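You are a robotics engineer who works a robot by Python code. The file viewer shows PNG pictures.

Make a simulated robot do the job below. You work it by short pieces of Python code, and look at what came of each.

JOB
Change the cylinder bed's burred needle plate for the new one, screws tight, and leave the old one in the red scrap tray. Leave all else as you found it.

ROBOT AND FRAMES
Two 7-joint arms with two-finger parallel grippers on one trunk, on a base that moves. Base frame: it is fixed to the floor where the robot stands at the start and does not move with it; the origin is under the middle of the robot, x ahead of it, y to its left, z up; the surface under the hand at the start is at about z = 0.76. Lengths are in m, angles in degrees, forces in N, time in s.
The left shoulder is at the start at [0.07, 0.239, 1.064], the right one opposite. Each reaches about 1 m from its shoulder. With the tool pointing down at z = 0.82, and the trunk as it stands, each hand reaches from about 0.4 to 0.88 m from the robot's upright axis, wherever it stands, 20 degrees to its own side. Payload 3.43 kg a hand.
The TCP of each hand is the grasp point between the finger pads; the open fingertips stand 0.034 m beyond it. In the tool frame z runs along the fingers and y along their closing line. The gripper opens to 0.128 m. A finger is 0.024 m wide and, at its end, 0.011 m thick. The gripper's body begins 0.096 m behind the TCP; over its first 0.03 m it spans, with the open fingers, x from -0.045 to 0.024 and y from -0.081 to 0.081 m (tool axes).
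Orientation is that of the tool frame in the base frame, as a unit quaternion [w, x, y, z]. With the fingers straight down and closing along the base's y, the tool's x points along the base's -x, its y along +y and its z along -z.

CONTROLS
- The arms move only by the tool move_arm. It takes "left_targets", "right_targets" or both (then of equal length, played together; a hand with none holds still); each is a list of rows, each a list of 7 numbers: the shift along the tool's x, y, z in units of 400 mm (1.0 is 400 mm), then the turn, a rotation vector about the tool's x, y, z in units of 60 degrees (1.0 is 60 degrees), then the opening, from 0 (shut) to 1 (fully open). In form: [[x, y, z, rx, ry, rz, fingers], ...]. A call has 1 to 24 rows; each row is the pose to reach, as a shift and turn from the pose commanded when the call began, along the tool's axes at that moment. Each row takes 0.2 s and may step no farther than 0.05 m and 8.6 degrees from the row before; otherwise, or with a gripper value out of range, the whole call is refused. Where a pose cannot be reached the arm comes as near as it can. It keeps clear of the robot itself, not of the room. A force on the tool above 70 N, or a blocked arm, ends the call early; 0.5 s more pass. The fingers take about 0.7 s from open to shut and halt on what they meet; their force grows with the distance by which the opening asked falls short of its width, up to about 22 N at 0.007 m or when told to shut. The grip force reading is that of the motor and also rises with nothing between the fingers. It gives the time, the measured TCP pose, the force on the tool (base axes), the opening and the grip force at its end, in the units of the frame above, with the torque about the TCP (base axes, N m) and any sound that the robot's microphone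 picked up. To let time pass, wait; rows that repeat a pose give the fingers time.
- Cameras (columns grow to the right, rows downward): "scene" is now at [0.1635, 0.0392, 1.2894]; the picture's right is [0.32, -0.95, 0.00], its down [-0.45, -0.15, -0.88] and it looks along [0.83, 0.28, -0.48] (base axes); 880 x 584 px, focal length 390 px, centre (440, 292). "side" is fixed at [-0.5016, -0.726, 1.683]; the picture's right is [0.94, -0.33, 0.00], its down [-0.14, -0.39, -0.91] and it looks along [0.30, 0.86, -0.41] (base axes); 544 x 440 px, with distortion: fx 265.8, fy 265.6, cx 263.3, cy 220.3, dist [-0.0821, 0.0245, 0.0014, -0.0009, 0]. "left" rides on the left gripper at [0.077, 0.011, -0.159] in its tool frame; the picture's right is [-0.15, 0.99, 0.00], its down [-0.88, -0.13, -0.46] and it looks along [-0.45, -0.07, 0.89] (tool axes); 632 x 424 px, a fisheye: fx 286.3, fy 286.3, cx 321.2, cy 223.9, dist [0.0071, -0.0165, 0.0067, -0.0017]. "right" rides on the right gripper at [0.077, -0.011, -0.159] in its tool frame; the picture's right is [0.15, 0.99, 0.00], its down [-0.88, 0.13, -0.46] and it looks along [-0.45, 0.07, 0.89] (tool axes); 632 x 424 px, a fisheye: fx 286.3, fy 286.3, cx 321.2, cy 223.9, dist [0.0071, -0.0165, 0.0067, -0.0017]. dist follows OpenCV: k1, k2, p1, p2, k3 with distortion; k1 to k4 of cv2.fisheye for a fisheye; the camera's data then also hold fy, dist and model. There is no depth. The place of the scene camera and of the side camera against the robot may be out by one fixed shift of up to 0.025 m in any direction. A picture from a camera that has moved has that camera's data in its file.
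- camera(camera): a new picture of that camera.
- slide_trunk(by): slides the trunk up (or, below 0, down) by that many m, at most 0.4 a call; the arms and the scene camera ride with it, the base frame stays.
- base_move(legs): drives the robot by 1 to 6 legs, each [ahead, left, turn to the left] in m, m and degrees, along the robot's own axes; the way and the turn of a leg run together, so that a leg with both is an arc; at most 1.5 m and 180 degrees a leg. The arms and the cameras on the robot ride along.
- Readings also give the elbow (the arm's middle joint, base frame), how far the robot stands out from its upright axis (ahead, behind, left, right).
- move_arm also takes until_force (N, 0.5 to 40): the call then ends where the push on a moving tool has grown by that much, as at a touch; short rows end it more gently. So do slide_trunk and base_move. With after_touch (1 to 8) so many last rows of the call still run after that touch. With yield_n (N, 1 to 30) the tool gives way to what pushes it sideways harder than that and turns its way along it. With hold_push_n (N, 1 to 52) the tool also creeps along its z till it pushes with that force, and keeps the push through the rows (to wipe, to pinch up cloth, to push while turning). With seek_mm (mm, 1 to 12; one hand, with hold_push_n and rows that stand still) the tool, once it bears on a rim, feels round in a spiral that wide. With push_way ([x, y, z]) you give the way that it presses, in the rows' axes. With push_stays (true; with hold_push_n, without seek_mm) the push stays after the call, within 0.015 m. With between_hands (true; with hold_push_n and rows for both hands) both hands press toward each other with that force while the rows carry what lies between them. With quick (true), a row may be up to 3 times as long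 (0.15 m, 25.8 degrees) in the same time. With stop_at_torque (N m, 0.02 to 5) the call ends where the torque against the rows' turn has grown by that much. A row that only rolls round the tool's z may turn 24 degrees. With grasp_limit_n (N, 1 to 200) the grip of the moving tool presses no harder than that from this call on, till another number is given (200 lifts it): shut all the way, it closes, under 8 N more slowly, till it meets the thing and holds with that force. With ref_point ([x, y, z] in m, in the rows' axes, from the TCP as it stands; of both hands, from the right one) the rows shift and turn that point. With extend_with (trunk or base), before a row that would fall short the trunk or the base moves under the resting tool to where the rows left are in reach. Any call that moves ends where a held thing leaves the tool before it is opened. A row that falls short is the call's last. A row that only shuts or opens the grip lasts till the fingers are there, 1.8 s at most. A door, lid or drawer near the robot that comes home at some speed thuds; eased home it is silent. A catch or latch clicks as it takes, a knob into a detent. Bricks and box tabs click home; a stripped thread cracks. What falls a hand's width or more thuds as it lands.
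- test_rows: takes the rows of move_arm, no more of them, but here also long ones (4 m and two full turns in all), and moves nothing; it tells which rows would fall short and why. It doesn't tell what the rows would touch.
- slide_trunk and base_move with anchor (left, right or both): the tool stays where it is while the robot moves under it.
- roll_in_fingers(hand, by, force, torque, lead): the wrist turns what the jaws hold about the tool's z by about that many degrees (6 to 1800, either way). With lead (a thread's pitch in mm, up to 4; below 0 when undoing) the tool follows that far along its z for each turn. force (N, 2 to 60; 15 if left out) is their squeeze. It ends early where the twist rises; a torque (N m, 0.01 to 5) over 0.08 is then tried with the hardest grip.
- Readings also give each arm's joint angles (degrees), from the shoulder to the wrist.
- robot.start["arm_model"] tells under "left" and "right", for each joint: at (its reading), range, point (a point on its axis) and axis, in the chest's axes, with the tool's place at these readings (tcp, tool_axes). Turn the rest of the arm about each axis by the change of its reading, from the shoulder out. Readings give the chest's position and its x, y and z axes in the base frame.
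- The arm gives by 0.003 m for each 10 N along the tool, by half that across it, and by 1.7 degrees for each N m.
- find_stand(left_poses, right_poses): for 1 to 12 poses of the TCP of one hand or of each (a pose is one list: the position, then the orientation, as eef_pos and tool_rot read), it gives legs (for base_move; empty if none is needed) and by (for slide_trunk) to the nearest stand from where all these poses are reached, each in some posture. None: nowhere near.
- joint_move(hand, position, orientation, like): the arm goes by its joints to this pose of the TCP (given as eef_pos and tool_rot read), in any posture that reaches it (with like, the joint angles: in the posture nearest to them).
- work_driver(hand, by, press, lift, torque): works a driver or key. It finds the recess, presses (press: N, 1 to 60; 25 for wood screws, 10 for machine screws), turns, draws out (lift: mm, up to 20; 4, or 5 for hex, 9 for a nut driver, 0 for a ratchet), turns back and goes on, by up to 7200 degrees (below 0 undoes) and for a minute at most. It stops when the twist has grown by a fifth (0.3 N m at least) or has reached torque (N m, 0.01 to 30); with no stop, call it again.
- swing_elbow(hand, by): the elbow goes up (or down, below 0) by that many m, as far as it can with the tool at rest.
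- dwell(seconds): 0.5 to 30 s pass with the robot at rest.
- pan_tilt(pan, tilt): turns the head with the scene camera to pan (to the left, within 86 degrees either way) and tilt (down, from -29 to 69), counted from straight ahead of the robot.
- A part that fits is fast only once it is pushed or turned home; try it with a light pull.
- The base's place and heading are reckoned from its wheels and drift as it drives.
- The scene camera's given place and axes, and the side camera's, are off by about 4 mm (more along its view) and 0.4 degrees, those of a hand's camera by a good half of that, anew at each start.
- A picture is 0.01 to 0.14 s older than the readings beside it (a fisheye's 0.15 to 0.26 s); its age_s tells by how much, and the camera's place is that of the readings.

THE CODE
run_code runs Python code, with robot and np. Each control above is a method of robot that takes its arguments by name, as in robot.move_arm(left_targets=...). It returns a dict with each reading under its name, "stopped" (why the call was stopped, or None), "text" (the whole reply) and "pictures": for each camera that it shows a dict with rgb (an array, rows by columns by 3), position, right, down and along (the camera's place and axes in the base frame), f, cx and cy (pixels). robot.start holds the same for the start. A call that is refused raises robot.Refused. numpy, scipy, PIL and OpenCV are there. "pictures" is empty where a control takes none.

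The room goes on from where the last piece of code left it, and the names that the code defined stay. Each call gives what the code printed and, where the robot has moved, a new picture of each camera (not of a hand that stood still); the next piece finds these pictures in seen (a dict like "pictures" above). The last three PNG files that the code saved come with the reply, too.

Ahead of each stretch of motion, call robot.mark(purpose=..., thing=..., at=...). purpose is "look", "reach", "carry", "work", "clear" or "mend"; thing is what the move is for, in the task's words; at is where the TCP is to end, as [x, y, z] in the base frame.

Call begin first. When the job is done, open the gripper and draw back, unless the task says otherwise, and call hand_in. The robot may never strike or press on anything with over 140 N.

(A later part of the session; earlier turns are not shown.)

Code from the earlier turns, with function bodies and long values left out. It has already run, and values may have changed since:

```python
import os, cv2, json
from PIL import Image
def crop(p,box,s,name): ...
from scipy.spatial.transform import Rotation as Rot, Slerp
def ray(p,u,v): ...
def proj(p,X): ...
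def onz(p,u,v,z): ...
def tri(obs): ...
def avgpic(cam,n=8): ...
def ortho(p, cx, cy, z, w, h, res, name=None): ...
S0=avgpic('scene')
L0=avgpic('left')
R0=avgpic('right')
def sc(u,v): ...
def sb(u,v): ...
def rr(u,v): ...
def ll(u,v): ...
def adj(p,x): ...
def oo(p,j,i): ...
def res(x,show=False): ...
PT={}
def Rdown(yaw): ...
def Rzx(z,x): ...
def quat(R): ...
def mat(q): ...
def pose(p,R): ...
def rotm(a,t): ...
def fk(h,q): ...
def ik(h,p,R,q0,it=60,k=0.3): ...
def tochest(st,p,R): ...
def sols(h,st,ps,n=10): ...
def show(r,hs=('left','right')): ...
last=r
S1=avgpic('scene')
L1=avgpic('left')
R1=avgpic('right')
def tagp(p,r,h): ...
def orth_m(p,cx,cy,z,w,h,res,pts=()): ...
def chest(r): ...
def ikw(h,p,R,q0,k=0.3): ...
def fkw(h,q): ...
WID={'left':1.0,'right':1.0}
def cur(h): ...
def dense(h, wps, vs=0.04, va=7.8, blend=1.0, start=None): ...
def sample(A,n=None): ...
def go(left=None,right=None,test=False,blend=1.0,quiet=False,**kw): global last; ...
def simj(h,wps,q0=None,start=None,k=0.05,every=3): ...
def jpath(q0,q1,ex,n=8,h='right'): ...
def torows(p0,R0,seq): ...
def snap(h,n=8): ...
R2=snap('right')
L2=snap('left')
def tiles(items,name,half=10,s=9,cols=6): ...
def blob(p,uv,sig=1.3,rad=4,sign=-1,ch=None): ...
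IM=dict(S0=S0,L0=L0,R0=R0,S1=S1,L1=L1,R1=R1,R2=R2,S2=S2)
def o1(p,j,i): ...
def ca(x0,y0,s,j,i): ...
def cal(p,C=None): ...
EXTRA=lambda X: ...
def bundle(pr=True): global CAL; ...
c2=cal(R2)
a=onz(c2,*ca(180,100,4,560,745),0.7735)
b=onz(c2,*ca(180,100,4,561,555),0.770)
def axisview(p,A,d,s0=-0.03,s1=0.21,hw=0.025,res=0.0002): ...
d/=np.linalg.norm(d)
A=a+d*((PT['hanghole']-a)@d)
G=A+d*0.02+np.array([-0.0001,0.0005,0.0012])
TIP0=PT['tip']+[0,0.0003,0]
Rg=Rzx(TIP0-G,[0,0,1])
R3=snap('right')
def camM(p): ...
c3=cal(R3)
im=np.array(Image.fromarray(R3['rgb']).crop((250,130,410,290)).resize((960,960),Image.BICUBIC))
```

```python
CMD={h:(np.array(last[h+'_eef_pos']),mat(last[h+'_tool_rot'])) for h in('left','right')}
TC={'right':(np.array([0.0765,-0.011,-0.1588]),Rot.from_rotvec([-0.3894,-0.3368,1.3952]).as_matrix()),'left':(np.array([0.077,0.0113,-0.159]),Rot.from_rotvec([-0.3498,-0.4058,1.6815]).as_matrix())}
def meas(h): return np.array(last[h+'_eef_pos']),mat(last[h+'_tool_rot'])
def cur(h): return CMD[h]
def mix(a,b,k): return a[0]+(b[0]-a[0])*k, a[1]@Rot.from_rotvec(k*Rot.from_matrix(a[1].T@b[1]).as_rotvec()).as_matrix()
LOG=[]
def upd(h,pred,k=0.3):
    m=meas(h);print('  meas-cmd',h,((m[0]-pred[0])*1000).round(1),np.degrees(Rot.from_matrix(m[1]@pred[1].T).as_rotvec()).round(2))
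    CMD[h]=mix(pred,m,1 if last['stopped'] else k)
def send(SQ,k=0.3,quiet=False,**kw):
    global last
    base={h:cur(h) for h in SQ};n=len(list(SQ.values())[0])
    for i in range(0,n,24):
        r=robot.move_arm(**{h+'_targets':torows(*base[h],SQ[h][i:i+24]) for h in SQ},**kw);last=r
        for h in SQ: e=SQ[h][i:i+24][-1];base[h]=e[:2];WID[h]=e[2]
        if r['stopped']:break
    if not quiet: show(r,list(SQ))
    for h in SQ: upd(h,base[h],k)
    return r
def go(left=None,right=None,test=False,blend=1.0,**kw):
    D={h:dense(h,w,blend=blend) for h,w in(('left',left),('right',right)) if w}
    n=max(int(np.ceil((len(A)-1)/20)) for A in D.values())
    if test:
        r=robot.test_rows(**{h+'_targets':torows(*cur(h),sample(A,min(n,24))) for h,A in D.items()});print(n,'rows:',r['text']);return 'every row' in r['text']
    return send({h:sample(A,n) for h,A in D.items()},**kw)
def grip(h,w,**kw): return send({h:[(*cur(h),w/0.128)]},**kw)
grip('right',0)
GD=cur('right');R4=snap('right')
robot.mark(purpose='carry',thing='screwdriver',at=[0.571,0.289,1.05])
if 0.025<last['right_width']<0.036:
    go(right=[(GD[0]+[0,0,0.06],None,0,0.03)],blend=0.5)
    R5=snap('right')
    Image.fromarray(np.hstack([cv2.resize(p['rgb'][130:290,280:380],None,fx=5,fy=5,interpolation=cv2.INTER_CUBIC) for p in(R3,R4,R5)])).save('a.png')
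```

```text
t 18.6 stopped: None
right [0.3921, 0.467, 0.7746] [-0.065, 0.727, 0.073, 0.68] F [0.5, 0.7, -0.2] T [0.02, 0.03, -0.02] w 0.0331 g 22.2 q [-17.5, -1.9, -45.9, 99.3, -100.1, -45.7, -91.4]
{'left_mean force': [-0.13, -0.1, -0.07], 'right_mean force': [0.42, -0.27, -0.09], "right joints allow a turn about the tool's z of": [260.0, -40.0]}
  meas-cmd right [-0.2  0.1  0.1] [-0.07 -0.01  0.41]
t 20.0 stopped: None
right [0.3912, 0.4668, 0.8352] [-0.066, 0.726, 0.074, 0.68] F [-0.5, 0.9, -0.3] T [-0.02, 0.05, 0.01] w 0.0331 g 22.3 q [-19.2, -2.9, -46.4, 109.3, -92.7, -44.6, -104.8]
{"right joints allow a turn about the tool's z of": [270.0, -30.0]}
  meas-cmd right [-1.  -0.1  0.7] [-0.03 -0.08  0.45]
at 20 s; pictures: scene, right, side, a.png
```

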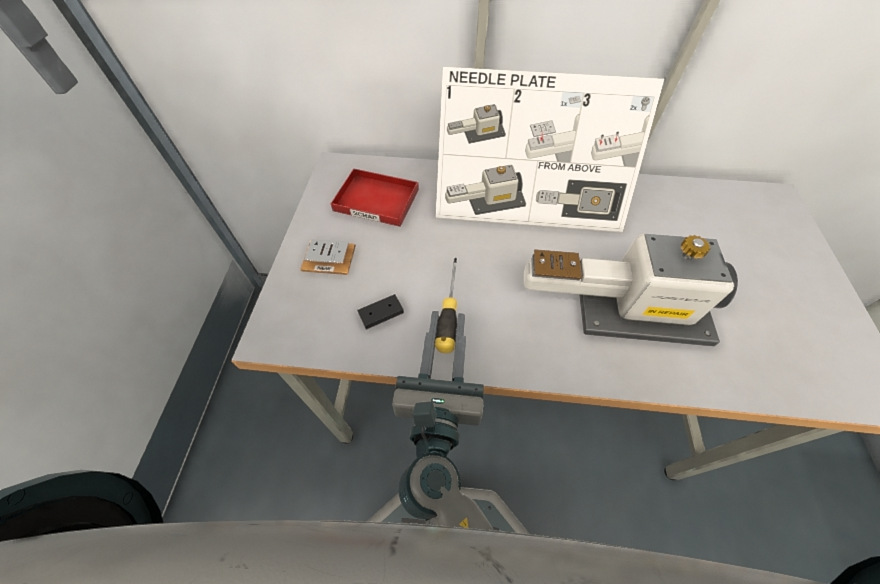

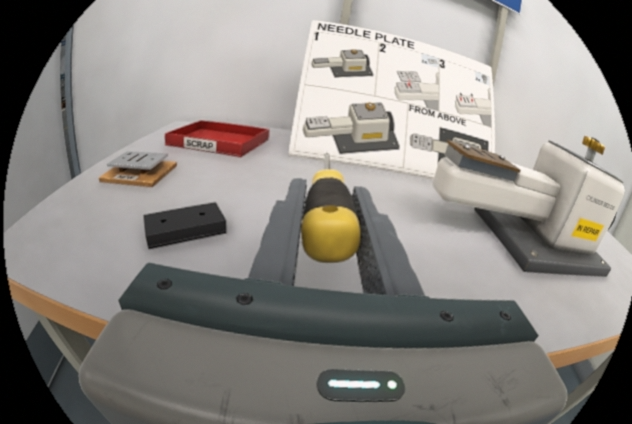

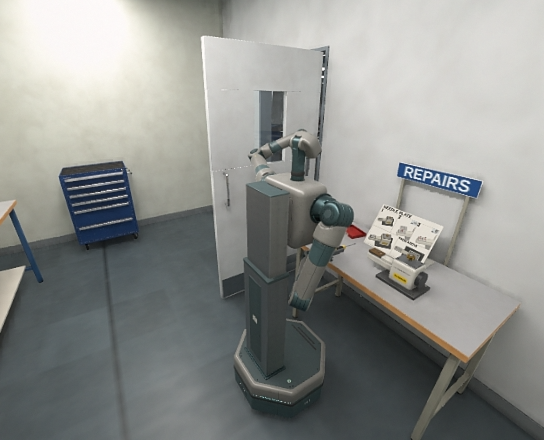

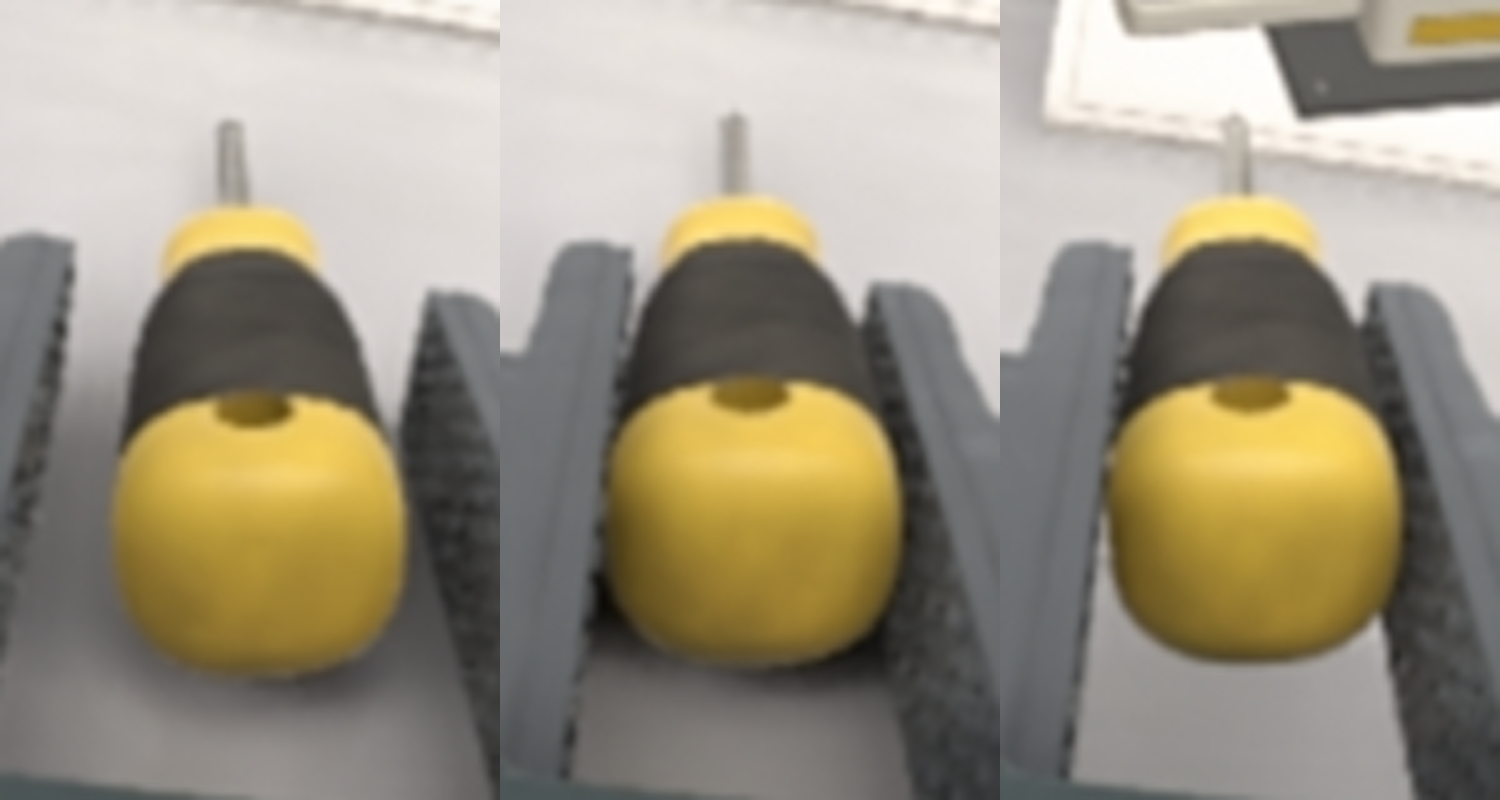

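```python
LT=0.1695
RW=Rdown(-68)
tgt=PT['sA']+[0,0,LT+0.06]
qw,e,pts=ikw('right',tgt,RW,[100,37,-100,113,-84,84,-15]);print(qw,pts[3])
q0=np.array(last['right_joint angles'])
for ex in([0]*7,[0.3,0,0,0,0,-0.3,0],[0.5,0,0.5,0,0,-0.3,0]):
    w=jpath(q0,qw,ex);w[-1]=(tgt,RW,0)
    print(ex)
    for p,R,_ in w: print(p.round(2),'tip',(p+R[:,2]*LT).round(2),'wrist',(p-R[:,2]*.236).round(2))
    go(right=w+[(PT['sA']+[0,0,LT+0.02],RW)],test=True)
LW=(np.array([0.47,0.60,0.97]),Rdown(-58))
simj('left',[(*LW,0.025)]);go(left=[(*LW,0.025)],test=True)
def vcam(h,p,R):
    q=dict(IM['L1' if h=='left' else 'R1']);q['position']=p+R@TC[h][0];q['right'],q['down'],q['along']=(R@TC[h][1]).T;return cal(q)
print(proj(vcam('left',*LW),[PT['sA'],PT['sB'],PT['h1'],PT['h2']]))
```

```text
[ 107.5922   37.5544 -101.0089  107.02    -76.6138   85.9566  -32.0624] [ 0.4807 -0.0365  1.3508]
[0, 0, 0, 0, 0, 0, 0]
[0.41 0.57 0.93] tip [0.55 0.66 0.97] wrist [0.23 0.43 0.88]
[0.39 0.64 0.99] tip [0.46 0.78 1.05] wrist [0.29 0.44 0.91]
[0.36 0.66 1.01] tip [0.36 0.83 1.05] wrist [0.36 0.43 0.95]
[0.35 0.65 0.99] tip [0.3  0.81 0.98] wrist [0.42 0.42 1.  ]
[0.38 0.6  0.97] tip [0.31 0.74 0.9 ] wrist [0.48 0.4  1.07]
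[0.45 0.51 0.97] tip [0.39 0.61 0.85] wrist [0.52 0.38 1.15]
[0.52 0.41 1.02] tip [0.49 0.46 0.86] wrist [0.56 0.34 1.24]
[0.57 0.29 1.1 ] tip [0.57 0.29 0.93] wrist [0.57 0.29 1.33]
31 rows: every row is in reach
[0.3, 0, 0, 0, 0, -0.3, 0]
[0.44 0.56 0.96] tip [0.58 0.64 1.01] wrist [0.25 0.44 0.89]
[0.44 0.63 1.05] tip [0.52 0.75 1.13] wrist [0.33 0.45 0.94]
[0.42 0.66 1.09] tip [0.43 0.82 1.15] wrist [0.4  0.44 1.  ]
[0.41 0.66 1.09] tip [0.38 0.83 1.1 ] wrist [0.45 0.43 1.07]
[0.43 0.62 1.06] tip [0.38 0.78 1.01] wrist [0.5  0.41 1.14]
[0.48 0.54 1.05] tip [0.45 0.66 0.93] wrist [0.53 0.38 1.21]
[0.54 0.43 1.06] tip [0.52 0.49 0.9 ] wrist [0.56 0.34 1.27]
[0.57 0.29 1.1 ] tip [0.57 0.29 0.93] wrist [0.57 0.29 1.33]
31 rows: every row is in reach
[0.5, 0, 0.5, 0, 0, -0.3, 0]
[0.43 0.58 0.98] tip [0.56 0.67 1.03] wrist [0.25 0.45 0.9 ]
[0.41 0.65 1.07] tip [0.48 0.79 1.15] wrist [0.33 0.46 0.96]
[0.39 0.68 1.09] tip [0.38 0.84 1.15] wrist [0.39 0.46 1.01]
[0.39 0.67 1.07] tip [0.35 0.83 1.07] wrist [0.45 0.44 1.08]
[0.43 0.62 1.05] tip [0.38 0.76 0.98] wrist [0.5  0.41 1.15]
[0.49 0.53 1.04] tip [0.46 0.64 0.92] wrist [0.53 0.38 1.21]
[0.54 0.42 1.06] tip [0.53 0.48 0.9 ] wrist [0.56 0.34 1.28]
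[0.57 0.29 1.1 ] tip [0.57 0.29 0.93] wrist [0.57 0.29 1.33]
31 rows: every row is in reach
0 [0.347 0.931 1.23 ] [ 123.   72.  -97.  101.  106. -112.   31.] 0.0 elb [0.05 1.01 1.33] wr [0.35 0.93 1.47]
3 [0.376 0.853 1.169] [ 117.   68.  -99.  111.  106. -101.   27.] 0.0 elb [0.08 1.   1.33] wr [0.38 0.85 1.4 ]
6 [0.407 0.768 1.102] [107.  59. -98. 117. 101. -92.  22.] 0.0 elb [0.15 0.98 1.32] wr [0.41 0.77 1.34]
9 [0.439 0.683 1.035] [ 99.  48. -98. 118.  95. -86.  16.] 0.0 elb [0.23 0.95 1.29] wr [0.44 0.68 1.27]
12 [0.468 0.605 0.974] [ 91.  37. -98. 114.  88. -83.   8.] 0.0 elb [0.3  0.89 1.25] wr [0.47 0.6  1.21]
13 [0.47 0.6  0.97] [ 91.  36. -98. 114.  88. -83.   7.] 0.0 elb [0.3  0.89 1.25] wr [0.47 0.6  1.21]
14 rows: every row is in reach
[[300.7812 375.2688]
 [306.8572 356.6886]
 [302.4331 143.7505]
 [289.6236 114.4483]]
at 20 s; pictures: scene, side
```

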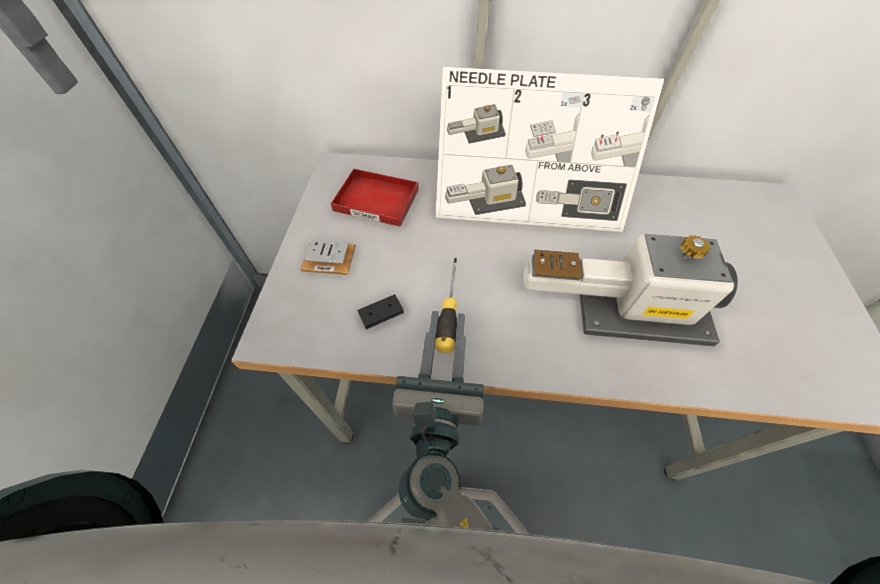

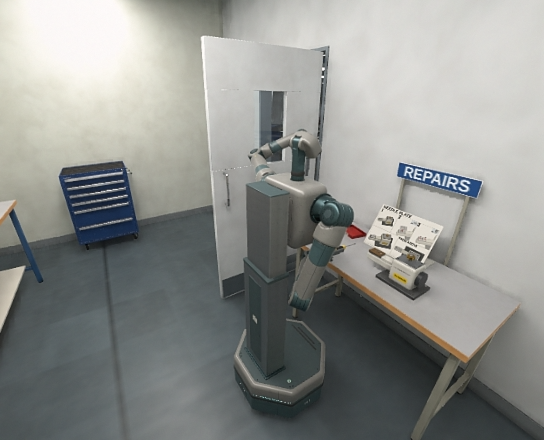

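```python
w=jpath(q0,qw,[0.15,0,0,0,0,-0.15,0]);w[-1]=(tgt,RW,0)
p0=cur('right')[0]
w2=[]
for i,(p,R,_) in enumerate(w):
    lin=p0+(tgt-p0)*(i+1)/8;p=p.copy();p[1]=lin[1]+0.8*(p[1]-lin[1]);p[0]=lin[0]+0.6*(p[0]-lin[0])
    if i>3: p[2]+=max(0,0.93-(p+R[:,2]*LT)[2])
    w2.append((p,R,0));print(p.round(2),(p+R[:,2]*LT).round(2))
w2.append((PT['sA']+[0,0,LT+0.016],RW,0,0.025));WUP=w2
LW=(np.array([0.50,0.61,0.95]),Rdown(0))
print(proj(vcam('left',*LW),[PT['sA'],PT['sB'],PT['h1'],PT['h2'],PT['nA']]))
if go(right=w2,test=True):
    sr=sample(dense('right',w2));sl=sample(dense('left',[(*LW,0.025)]));print(len(sr),len(sl))
    k=22;n=max(len(sr),k+len(sl))
    sl=[(*cur('left'),1.0)]*k+sl;sl+= [sl[-1]]*(n-len(sl));sr+=[sr[-1]]*(n-len(sr))
    robot.mark(purpose='carry',thing='screwdriver',at=list(w2[-1][0]))
    send({'left':sl,'right':sr})
    R6=snap('right');L6=snap('left');S6=snap('scene')
    def tipw(): p,R=cur('right');return p+R@np.array([0,0,LT])
    tiles([(k+n,p,proj(cal(p),X)) for k,X in(('sA',PT['sA']),('tip',tipw())) for n,p in(('R',R6),('L',L6),('S',dict(S6,h='scene')))],'a.png',24,9,3)
```

```text
[0.42 0.54 0.94] [0.56 0.63 0.99]
[0.42 0.59 1.02] [0.5  0.73 1.09]
[0.42 0.61 1.05] [0.43 0.77 1.1 ]
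[0.42 0.6  1.04] [0.38 0.77 1.04]
[0.45 0.56 1.01] [0.39 0.71 0.95]
[0.49 0.49 1.05] [0.44 0.6  0.93]
[0.54 0.4  1.09] [0.52 0.45 0.93]
[0.57 0.29 1.1 ] [0.57 0.29 0.93]
[[ 93.9014 270.462 ]
 [114.7058 261.6176]
 [303.2445 108.621 ]
 [324.2131  80.5986]
 [432.788  167.8639]]
31 rows: right hand would fall short: row 18, 19, 20, 21, 22, 23, 24 (row 18: joint 3, 5 at its end (1 is at the shoulder); short by 0.043 m and 11.0 degrees; another posture of the arm reaches the last pose; with extend_with the robot looks for a place from which the rows are in reach)
at 20 s; pictures: scene, side
```

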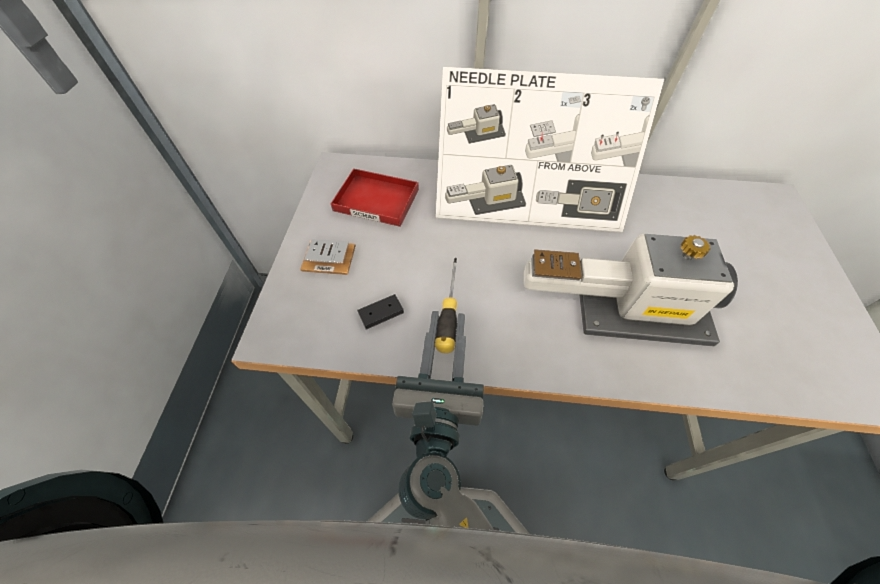

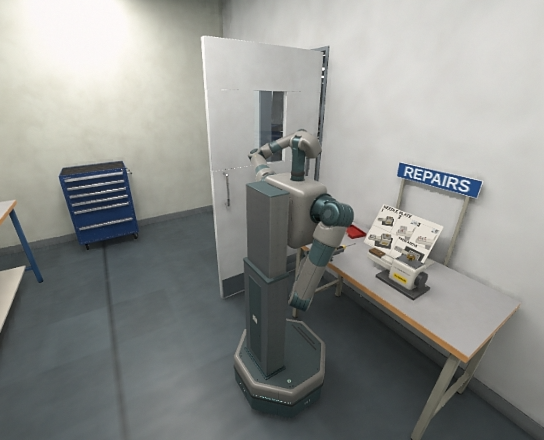

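```python
w=jpath(q0,qw,[0.18,0,0,0,0,-0.1,0]);w[-1]=(tgt,RW,0)
w2=[]
for i,(p,R,_) in enumerate(w):
    p=p.copy()
    if i>3: p[2]+=max(0,0.915-(p+R[:,2]*LT)[2])
    w2.append((p,R,0));print(p.round(2),(p+R[:,2]*LT).round(2))
w2.append((PT['sA']+[0,0,LT+0.016],RW,0,0.025));WUP=w2
def tst(h,sq):
    r=robot.test_rows(**{h+'_targets':torows(*cur(h),sq[:24])});print(r['text']);return 'every row' in r['text']
def tipw(): p,R=cur('right');return p+R@np.array([0,0,LT])
def snap(h,n=8):
    p=avgpic(h,n);p['h']=h
    if h!='scene': tagp(p,last,h);p['cmd']=cur(h)
    p['r']={k:v for k,v in last.items() if k not in('pictures','text')}
    return p
sr=sample(dense('right',w2));sl=sample(dense('left',[(*LW,0.025)]));print(len(sr),len(sl))
if go(right=w2,test=True) and tst('right',sr):
    k=22;n=max(len(sr),k+len(sl))
    sl=[(*cur('left'),1.0)]*k+sl;sl+= [sl[-1]]*(n-len(sl));sr+=[sr[-1]]*(n-len(sr))
    robot.mark(purpose='carry',thing='screwdriver',at=list(w2[-1][0]))
    send({'right':sr[:13]},k=0)
    if tst('right',sr[13:]):
        send({'left':sl[13:],'right':sr[13:]})
        R6=snap('right');L6=snap('left');S6=snap('scene')
        tiles([(k+n,p,proj(cal(p),X)) for k,X in(('sA',PT['sA']),('tip',tipw())) for n,p in(('R',R6),('L',L6),('S',S6))],'a.png',24,9,3)
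```

```text
[0.43 0.57 0.95] [0.56 0.66 0.99]
[0.42 0.63 1.02] [0.49 0.77 1.09]
[0.39 0.67 1.05] [0.39 0.83 1.1 ]
[0.38 0.66 1.04] [0.34 0.82 1.04]
[0.41 0.61 1.02] [0.35 0.75 0.95]
[0.47 0.53 1.04] [0.42 0.63 0.91]
[0.53 0.42 1.07] [0.51 0.47 0.92]
[0.57 0.29 1.1 ] [0.57 0.29 0.93]
31 14
31 rows: every row is in reach
every row is in reach
t 21.2 stopped: stopped in row 4 (right hand): the held thing left the tool; the commanded pose is now the measured one
right [0.4152, 0.5262, 0.9025] [-0.177, 0.644, 0.132, 0.732] F [0.6, 0.2, 0.0] T [0.02, 0.0, 0.06] w 0.0 g 17.2 q [-10.2, -0.1, -49.8, 110.4, -91.9, -34.3, -100.8]
{"right joints allow a turn about the tool's z of": [270.0, -70.0], 'stopped in row 4 (right hand)': 'the held thing left the tool; the commanded pose is now the measured one'}
  meas-cmd right [  29.9 -136.  -145.2] [ 10.51  26.14 -63.28]
every row is in reach
Traceback (most recent call last):
  File "code21", line 24, in <module>
    send({'left':sl[13:],'right':sr[13:]})
    ~~~~^^^^^^^^^^^^^^^^^^^^^^^^^^^^^^^^^^
  File "code18", line 15, in send
    r=robot.move_arm(**{h+'_targets':torows(*base[h],SQ[h][i:i+24]) for h in SQ},**kw);last=r
Refused: row 1 steps farther than a row can; nothing moved
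at 21 s; pictures: scene, right, side
```

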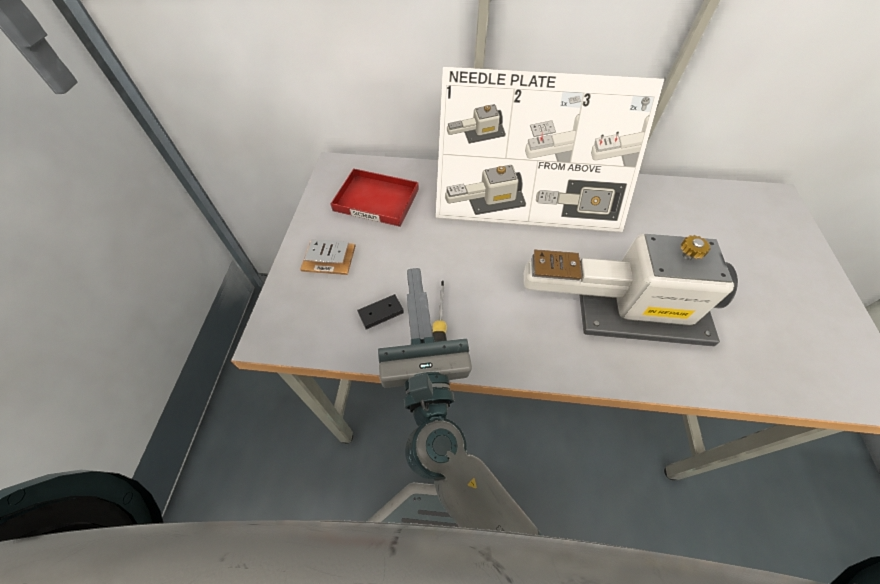

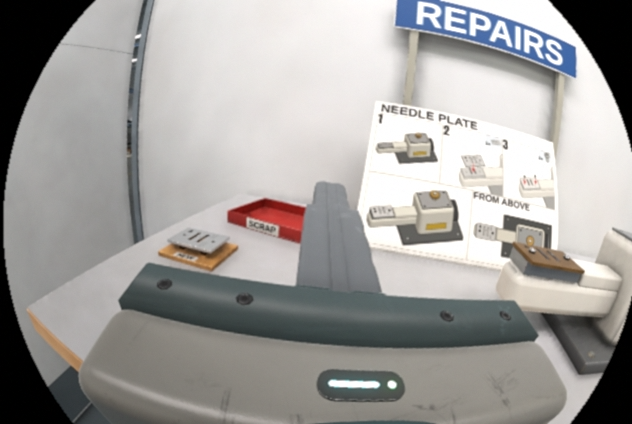

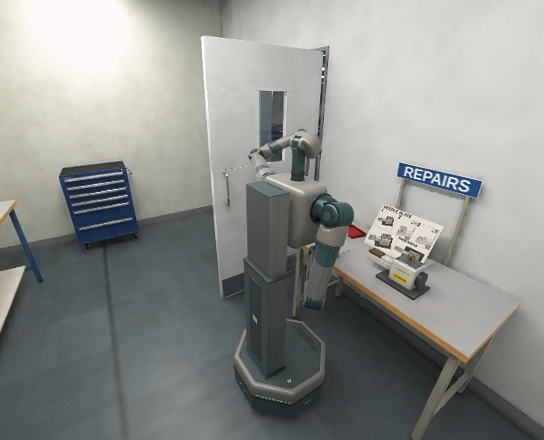

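```python
print(last['text'])
for p,R,w_ in sr[:6]: print(p,np.degrees(Rot.from_matrix(sr[0][1].T@R).as_rotvec()).round(1),w_)
S7=snap('scene');L7=snap('left');R7=snap('right')
ortho(cal(L7),0.45,0.52,0.772,0.24,0.28,0.0003,'a.png');ortho(cal(S7),0.45,0.52,0.772,0.24,0.28,0.0003,'b.png');ortho(cal(L1),0.45,0.52,0.772,0.24,0.28,0.0003,'c.png');
```

```text
time: 21.2
left_eef_pos: [0.3445, 0.9355, 1.2341]
left_tool_rot: [-0.001, -0.107, 0.994, 0.0]
left_force: [0.0, 0.1, 0.0]
left_wrist_torque: [0.04, 0.0, -0.04]
left_width: 0.128
left_grip_force: 0.0
left_joint angles: [116.9, 72.4, -88.0, 101.8, 104.6, -115.2, 32.7]
left_elbow: [0.0514, 1.0094, 1.3228]
right_eef_pos: [0.4152, 0.5262, 0.9025]
right_tool_rot: [-0.177, 0.644, 0.132, 0.732]
right_force: [0.6, 0.2, 0.0]
right_wrist_torque: [0.02, 0.0, 0.06]
right_width: 0.0
right_grip_force: 17.2
right_joint angles: [-10.2, -0.1, -49.8, 110.4, -91.9, -34.3, -100.8]
right_elbow: [0.0377, 0.1336, 0.8239]
right joints allow a turn about the tool's z of: [270.0, -70.0]
trunk travel left (down, up): [-0.729, 0.211]
robot x, y, heading: [-0.0223, 0.3387, 12.3]
stands out: [0.543, 0.299, 0.713, 0.31]
chest position: [-0.0211, 0.3428, 1.2469]
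chest axes: [[0.9771, 0.213, -0.0018], [-0.213, 0.9771, -0.0022], [0.0013, 0.0026, 1.0]]
head pan, tilt: [5.1, 56.1]
stopped in row 4 (right hand): the held thing left the tool; the commanded pose is now the measured one
[0.3936 0.4713 0.8397] [0. 0. 0.] 0.0
[0.4011 0.4912 0.8623] [4.8 3.7 0.8] 0.0
[0.4105 0.5158 0.8902] [10.8  8.4  1.9] 0.0
[0.4198 0.5404 0.9182] [16.8 13.   2.9] 0.0
[0.4269 0.5641 0.945 ] [23.  17.4  3.7] 0.0
[0.4256 0.5842 0.9679] [29.8 20.8  3.2] 0.0
at 21 s; pictures: a.png, b.png, c.png
```

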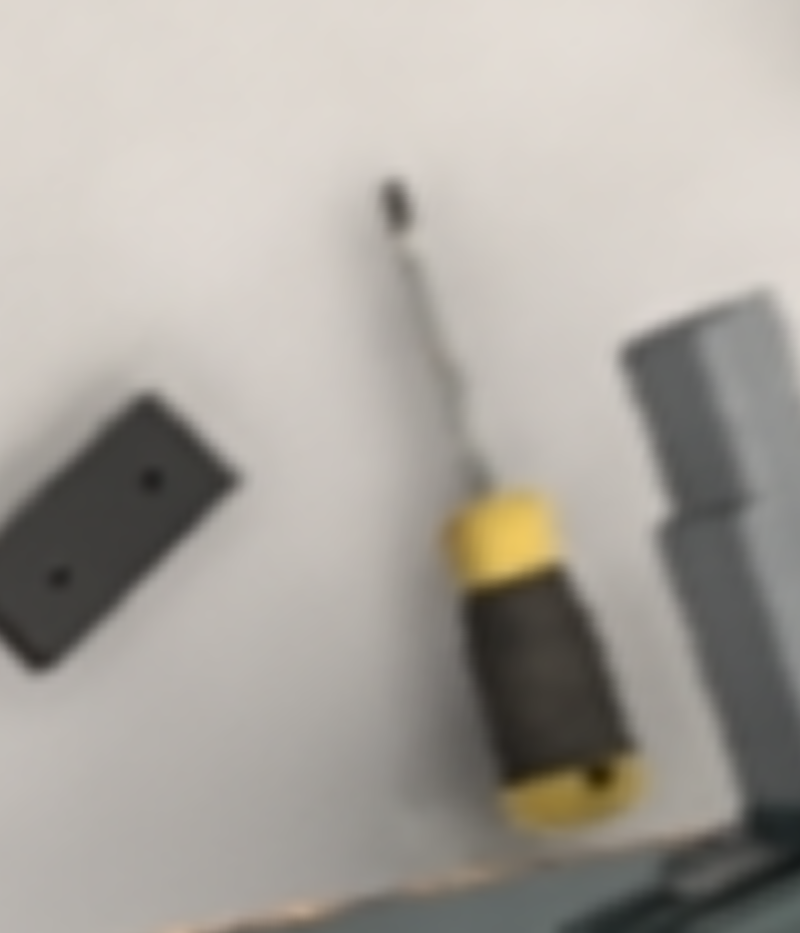

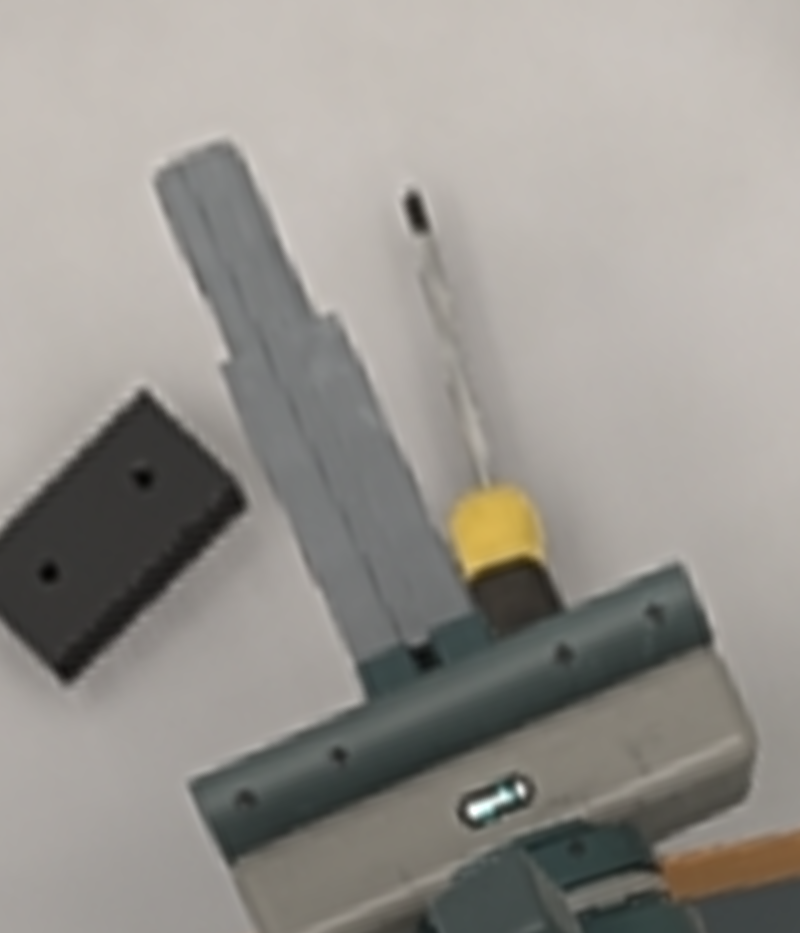

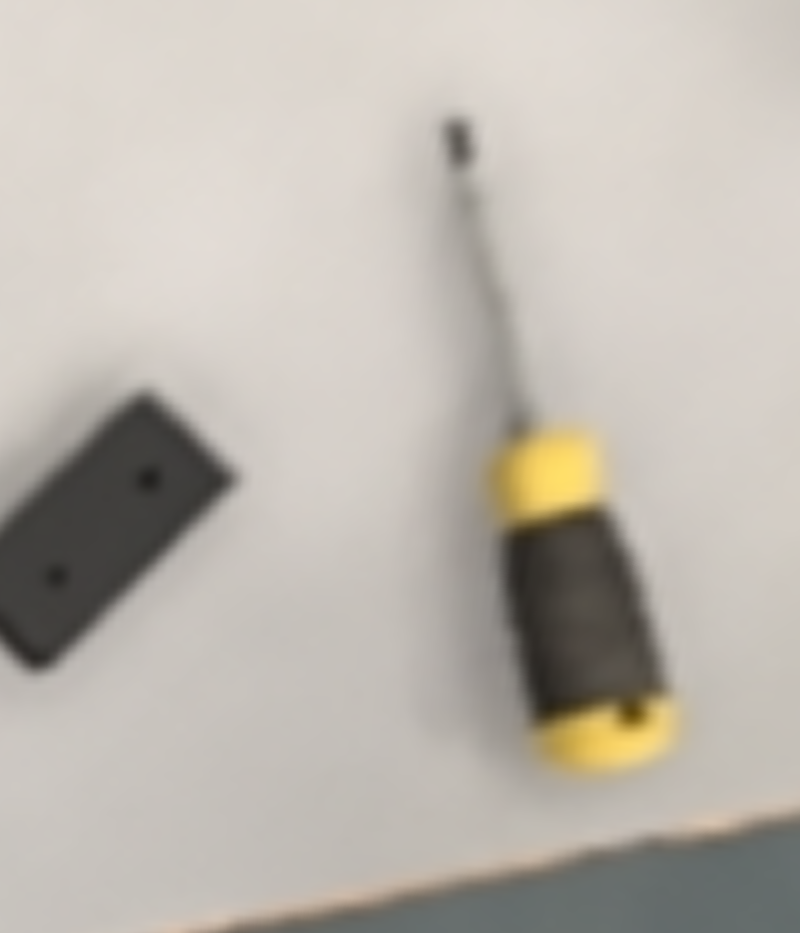

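```python
def o7(p,j,i,z): return onz(p,*proj(p,np.array([0.45-(i-466.5)*.0003,0.52-(j-400)*.0003,0.772])),z)
l7,l1,s7=cal(L7),cal(L1),cal(S7)
dt=(o7(l7,391,178,.763)-o7(l7,151,481,.774))-(o7(l1,455,117,.763)-o7(l1,148,479,.774))
dh=(o7(l7,598,776,.79)-o7(l7,151,481,.774))-(o7(l1,632,713,.79)-o7(l1,148,479,.774))
print(dt,dh,o7(s7,411,190,.763)-o7(s7,143,478,.774)+PT['h1']-PT['tip'])
A2=A+dh+[0,0.0005,0];T2=TIP0+dt;d2=(T2-A2)/np.linalg.norm(T2-A2)
G2=A2+d2*0.03+[0,0,0.0014];Rg2=Rzx(T2-G2,[0,0,1]);print(G2,Rg2[:,2])
robot.mark(purpose='mend',thing='screwdriver',at=list(G2))
w=[(G2+[0,0,0.05],Rg2,0.06,0.03),(G2+[0,0,0.014],Rg2,0.06,0.02)]
if go(right=w+[(G2,Rg2)],test=True):
    go(right=w,blend=0.7)
    R8=snap('right')
    def axisplot(p,pts,name):
        c=cal(p);im=np.array(Image.fromarray(p['rgb']).crop((250,130,410,300)).resize((960,1020),Image.BICUBIC))
        for X in pts:
            uv=proj(c,X);cv2.circle(im,tuple(int(x) for x in((uv-[250,130]+.5)*6)),2,(0,255,0),-1)
        Image.fromarray(im).save(name)
    axisplot(R8,[A2+d2*s_ for s_ in np.arange(-.01,.191,.01)],'a.png')
```

```text
[-0.018   0.0204  0.    ] [-0.0178  0.0108  0.    ] [-0.019   0.021  -0.0001]
[0.3831 0.4799 0.7741] [ 0.9688  0.2383 -0.068 ]
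8 rows: every row is in reach
t 23.2 stopped: None
right [0.3824, 0.4802, 0.7878] [-0.083, 0.724, 0.09, 0.679] F [0.1, -0.2, 0.4] T [0.0, -0.03, -0.02] w 0.0603 g 0.1 q [-17.4, -1.0, -47.9, 101.6, -97.9, -44.6, -94.3]
{"right joints allow a turn about the tool's z of": [260.0, -50.0]}
  meas-cmd right [-0.7  0.3 -0.3] [-0.06 -0.23  0.25]
at 23 s; pictures: scene, right, side, a.png
```

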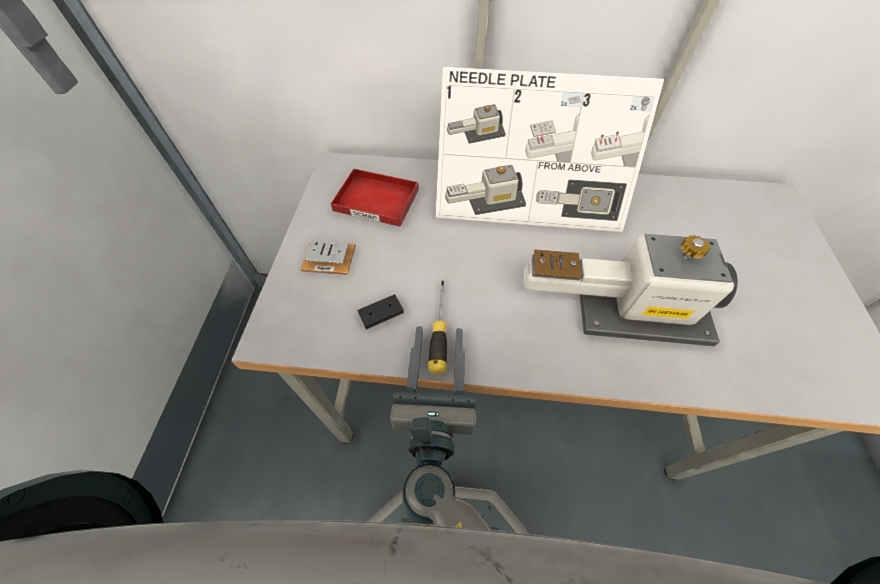

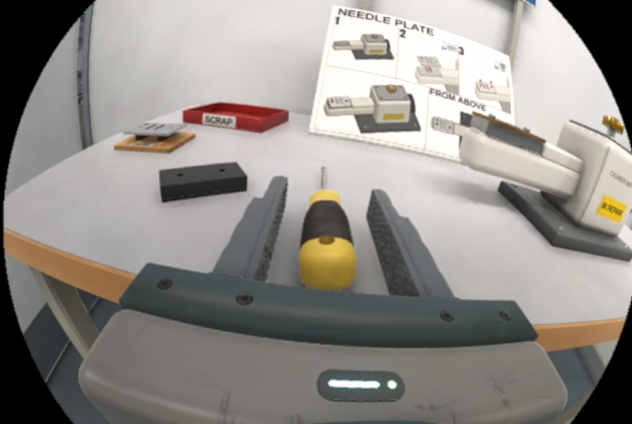

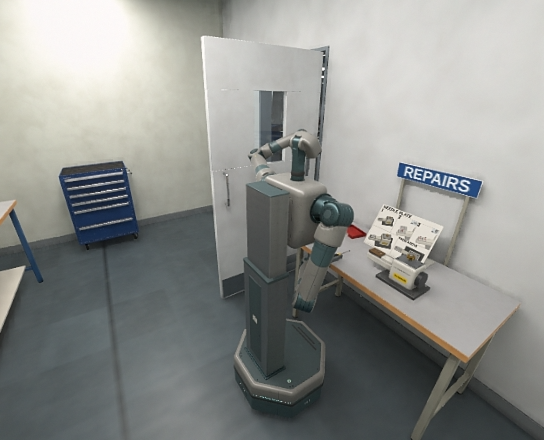

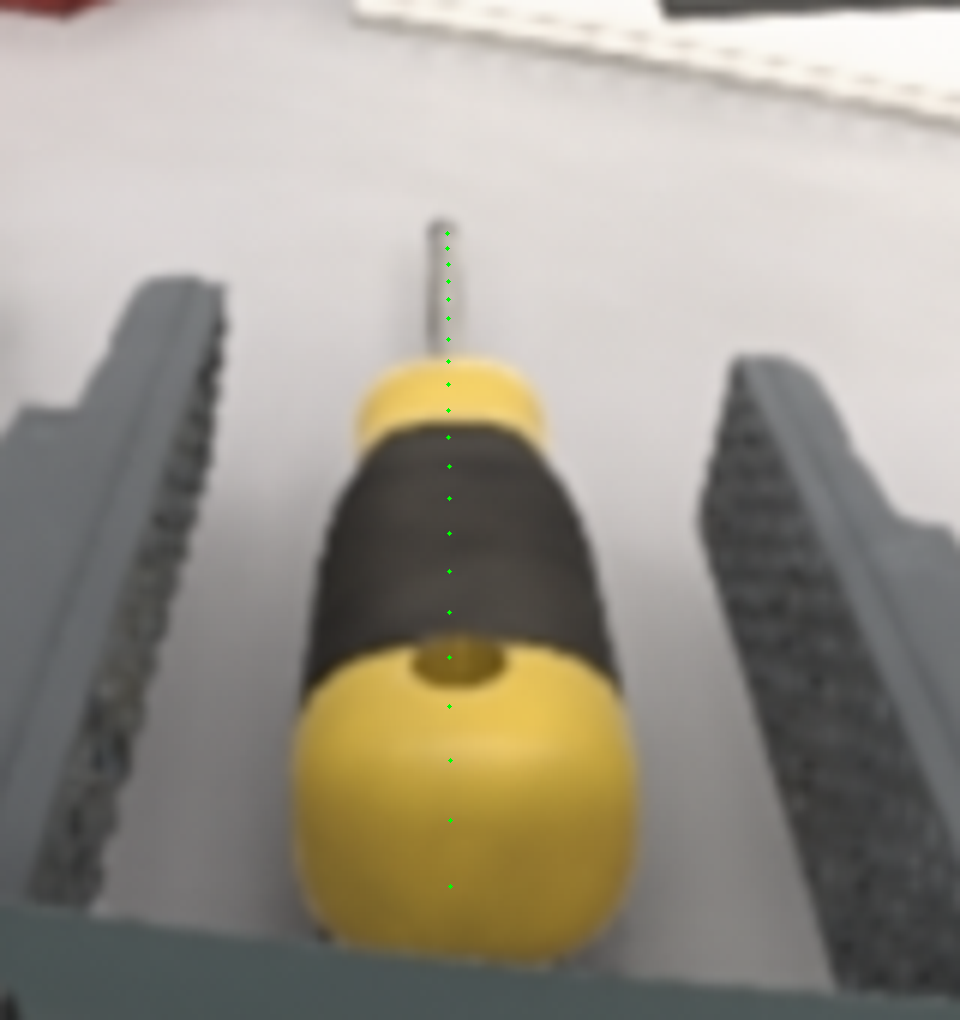

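```python
lf=np.array([-d2[1],d2[0],0]);A2=A2-lf*0.0013;T2=T2+lf*0.0008;d2=(T2-A2)/np.linalg.norm(T2-A2)
G2=A2+d2*0.031+[0,0,0.0014];Rg2=Rzx(T2-G2,[0,0,1])
go(right=[(G2,Rg2,0.046,0.005)],blend=0,until_force=3)
R9=snap('right')
grip('right',0,grasp_limit_n=200)
GD2=cur('right');R10=snap('right')
if 0.025<last['right_width']<0.036:
    go(right=[(GD2[0]+[0.01,0.004,0.035],None,0,0.012)],blend=1)
    R11=snap('right')
    Image.fromarray(np.hstack([cv2.resize(p['rgb'][130:290,280:380],None,fx=5,fy=5,interpolation=cv2.INTER_CUBIC) for p in(R9,R10,R11)])).save('a.png')
```

```text
t 24.2 stopped: None
right [0.3837, 0.4793, 0.7735] [-0.082, 0.725, 0.091, 0.678] F [-0.7, -0.3, 0.6] T [0.02, -0.05, 0.02] w 0.0462 g 0.1 q [-16.7, -0.7, -48.2, 99.1, -99.2, -45.4, -91.5]
{"right joints allow a turn about the tool's z of": [260.0, -60.0]}
  meas-cmd right [-0.6  0.1 -0.5] [-0.24 -0.1  -0.38]
t 25.7 stopped: None
right [0.384, 0.4794, 0.7738] [-0.083, 0.726, 0.092, 0.676] F [-0.2, 0.0, 0.6] T [0.0, -0.02, -0.03] w 0.0333 g 21.8 q [-16.9, -0.8, -48.0, 99.4, -98.8, -45.1, -92.1]
{'left_mean force': [-0.19, 0.11, 0.1], 'right_mean force': [-0.03, -0.16, 0.27], "right joints allow a turn about the tool's z of": [260.0, -60.0]}
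  meas-cmd right [-0.1  0.2 -0.1] [-0.19  0.18 -0.09]
t 28.1 stopped: None
right [0.3952, 0.4829, 0.8078] [-0.084, 0.726, 0.092, 0.677] F [0.1, 0.0, -0.1] T [-0.01, 0.04, -0.02] w 0.0333 g 22.1 q [-17.5, -2.5, -46.4, 104.6, -93.9, -42.5, -100.4]
{"right joints allow a turn about the tool's z of": [270.0, -70.0]}
  meas-cmd right [ 1.1 -0.4 -1.1] [-0.04  0.05  0.  ]
at 28 s; pictures: scene, right, side, a.png
```

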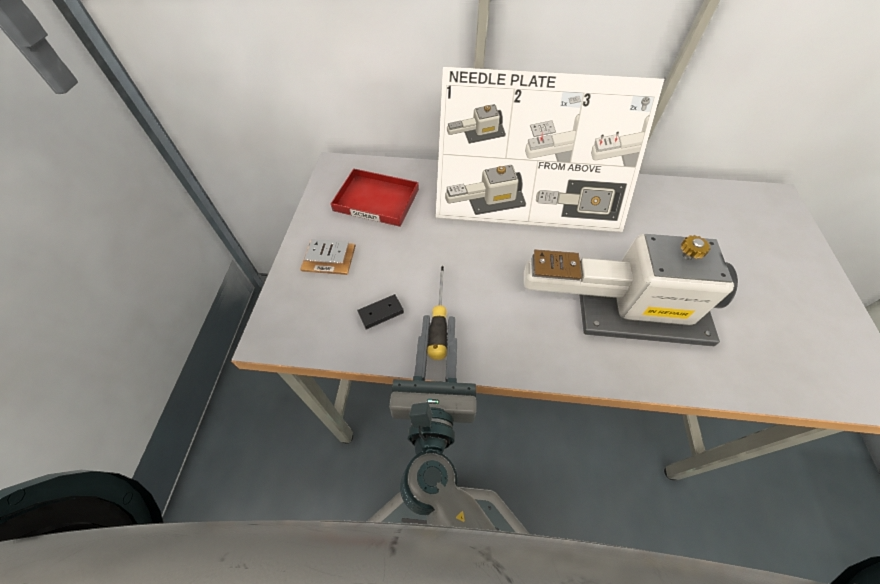

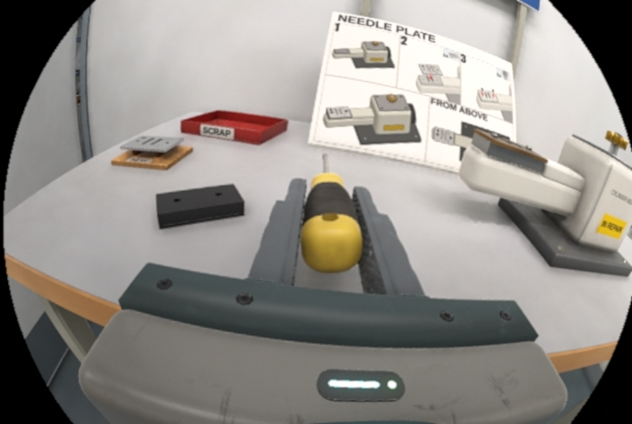

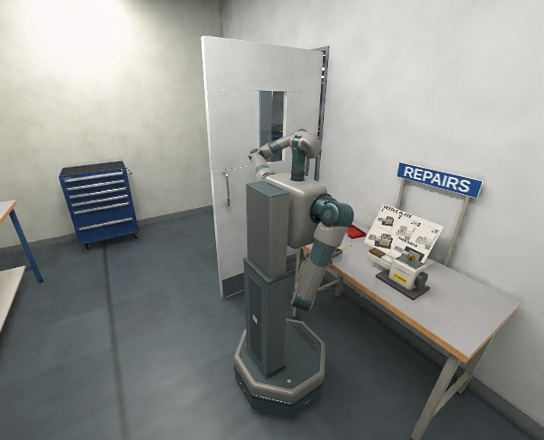

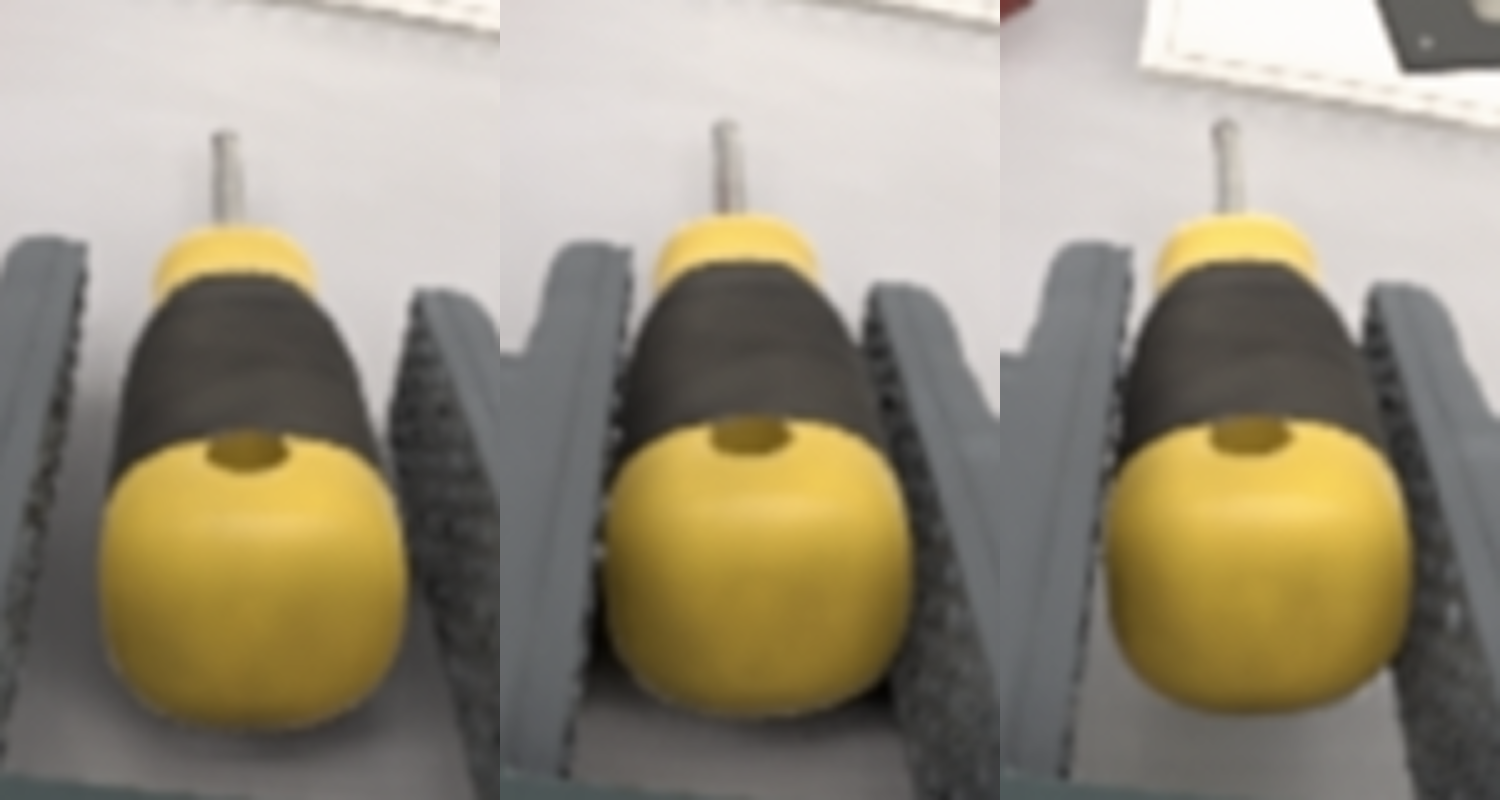

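```python
LT=0.159
tgt=PT['sA']+[0,0,LT+0.06]
q0=np.array(last['right_joint angles']);qw,e,pts=ikw('right',tgt,RW,qw)
q1,e,_=ikw('right',np.array([0.42,0.52,0.87]),Rzx([.9,.42,.05],[0,0,1]),q0,k=0);print(q1)
w=[(*fkw('right',q1)[:2],0)]+jpath(q1,qw,[0.18,0,0,0,0,-0.1,0],7);w[-1]=(tgt,RW,0)
w2=[]
for i,(p,R,_) in enumerate(w):
    p=p.copy()
    if i>3: p[2]+=max(0,0.915-(p+R[:,2]*LT)[2])
    w2.append((p,R,0));print(p.round(2),(p+R[:,2]*LT).round(2))
w2.append((PT['sA']+[0,0,LT+0.016],RW,0,0.02));WUP=w2
sr=sample(dense('right',w2,vs=0.025,va=5.5,blend=1.6));sl=sample(dense('left',[(*LW,0.025)]));print(len(sr),len(sl))
if go(right=w2,test=True) and tst('right',sr):
    k=len(sr)-len(sl)+2;n=k+len(sl)
    sl=[(*cur('left'),1.0)]*k+sl;sr+=[sr[-1]]*(n-len(sr))
    robot.mark(purpose='carry',thing='screwdriver',at=list(w2[-1][0]))
    NS=min(24,n-24);send({'right':sr[:NS]},k=0)
    R12=snap('right')
    Image.fromarray(np.hstack([cv2.resize(p['rgb'][130:290,280:380],None,fx=5,fy=5,interpolation=cv2.INTER_CUBIC) for p in(R11,R12)])).save('a.png')
```

```text
[ -11.5857   -0.7872  -46.9561  108.8022  -86.4251  -32.6335 -106.687 ]
[0.42 0.52 0.87] [0.56 0.59 0.88]
[0.43 0.61 0.98] [0.52 0.73 1.04]
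[0.4  0.66 1.04] [0.42 0.8  1.1 ]
[0.38 0.66 1.05] [0.34 0.82 1.06]
[0.4  0.62 1.02] [0.34 0.76 0.97]
[0.45 0.54 1.02] [0.4  0.64 0.92]
[0.52 0.42 1.06] [0.5  0.48 0.92]
[0.57 0.29 1.09] [0.57 0.29 0.93]
45 14
31 rows: every row is in reach
every row is in reach
t 33.7 stopped: None
right [0.3871, 0.6368, 1.0311] [-0.419, 0.28, 0.699, 0.507] F [0.9, 0.0, -0.3] T [-0.04, -0.01, -0.02] w 0.0333 g 21.0 q [68.9, 21.6, -93.4, 110.2, -59.4, 7.0, -82.4]
{"right joints allow a turn about the tool's z of": [360.0, -100.0]}
  meas-cmd right [-0.7 -0.4 -0.4] [ 0.04  0.17 -0.23]
at 34 s; pictures: scene, right, side, a.png
```

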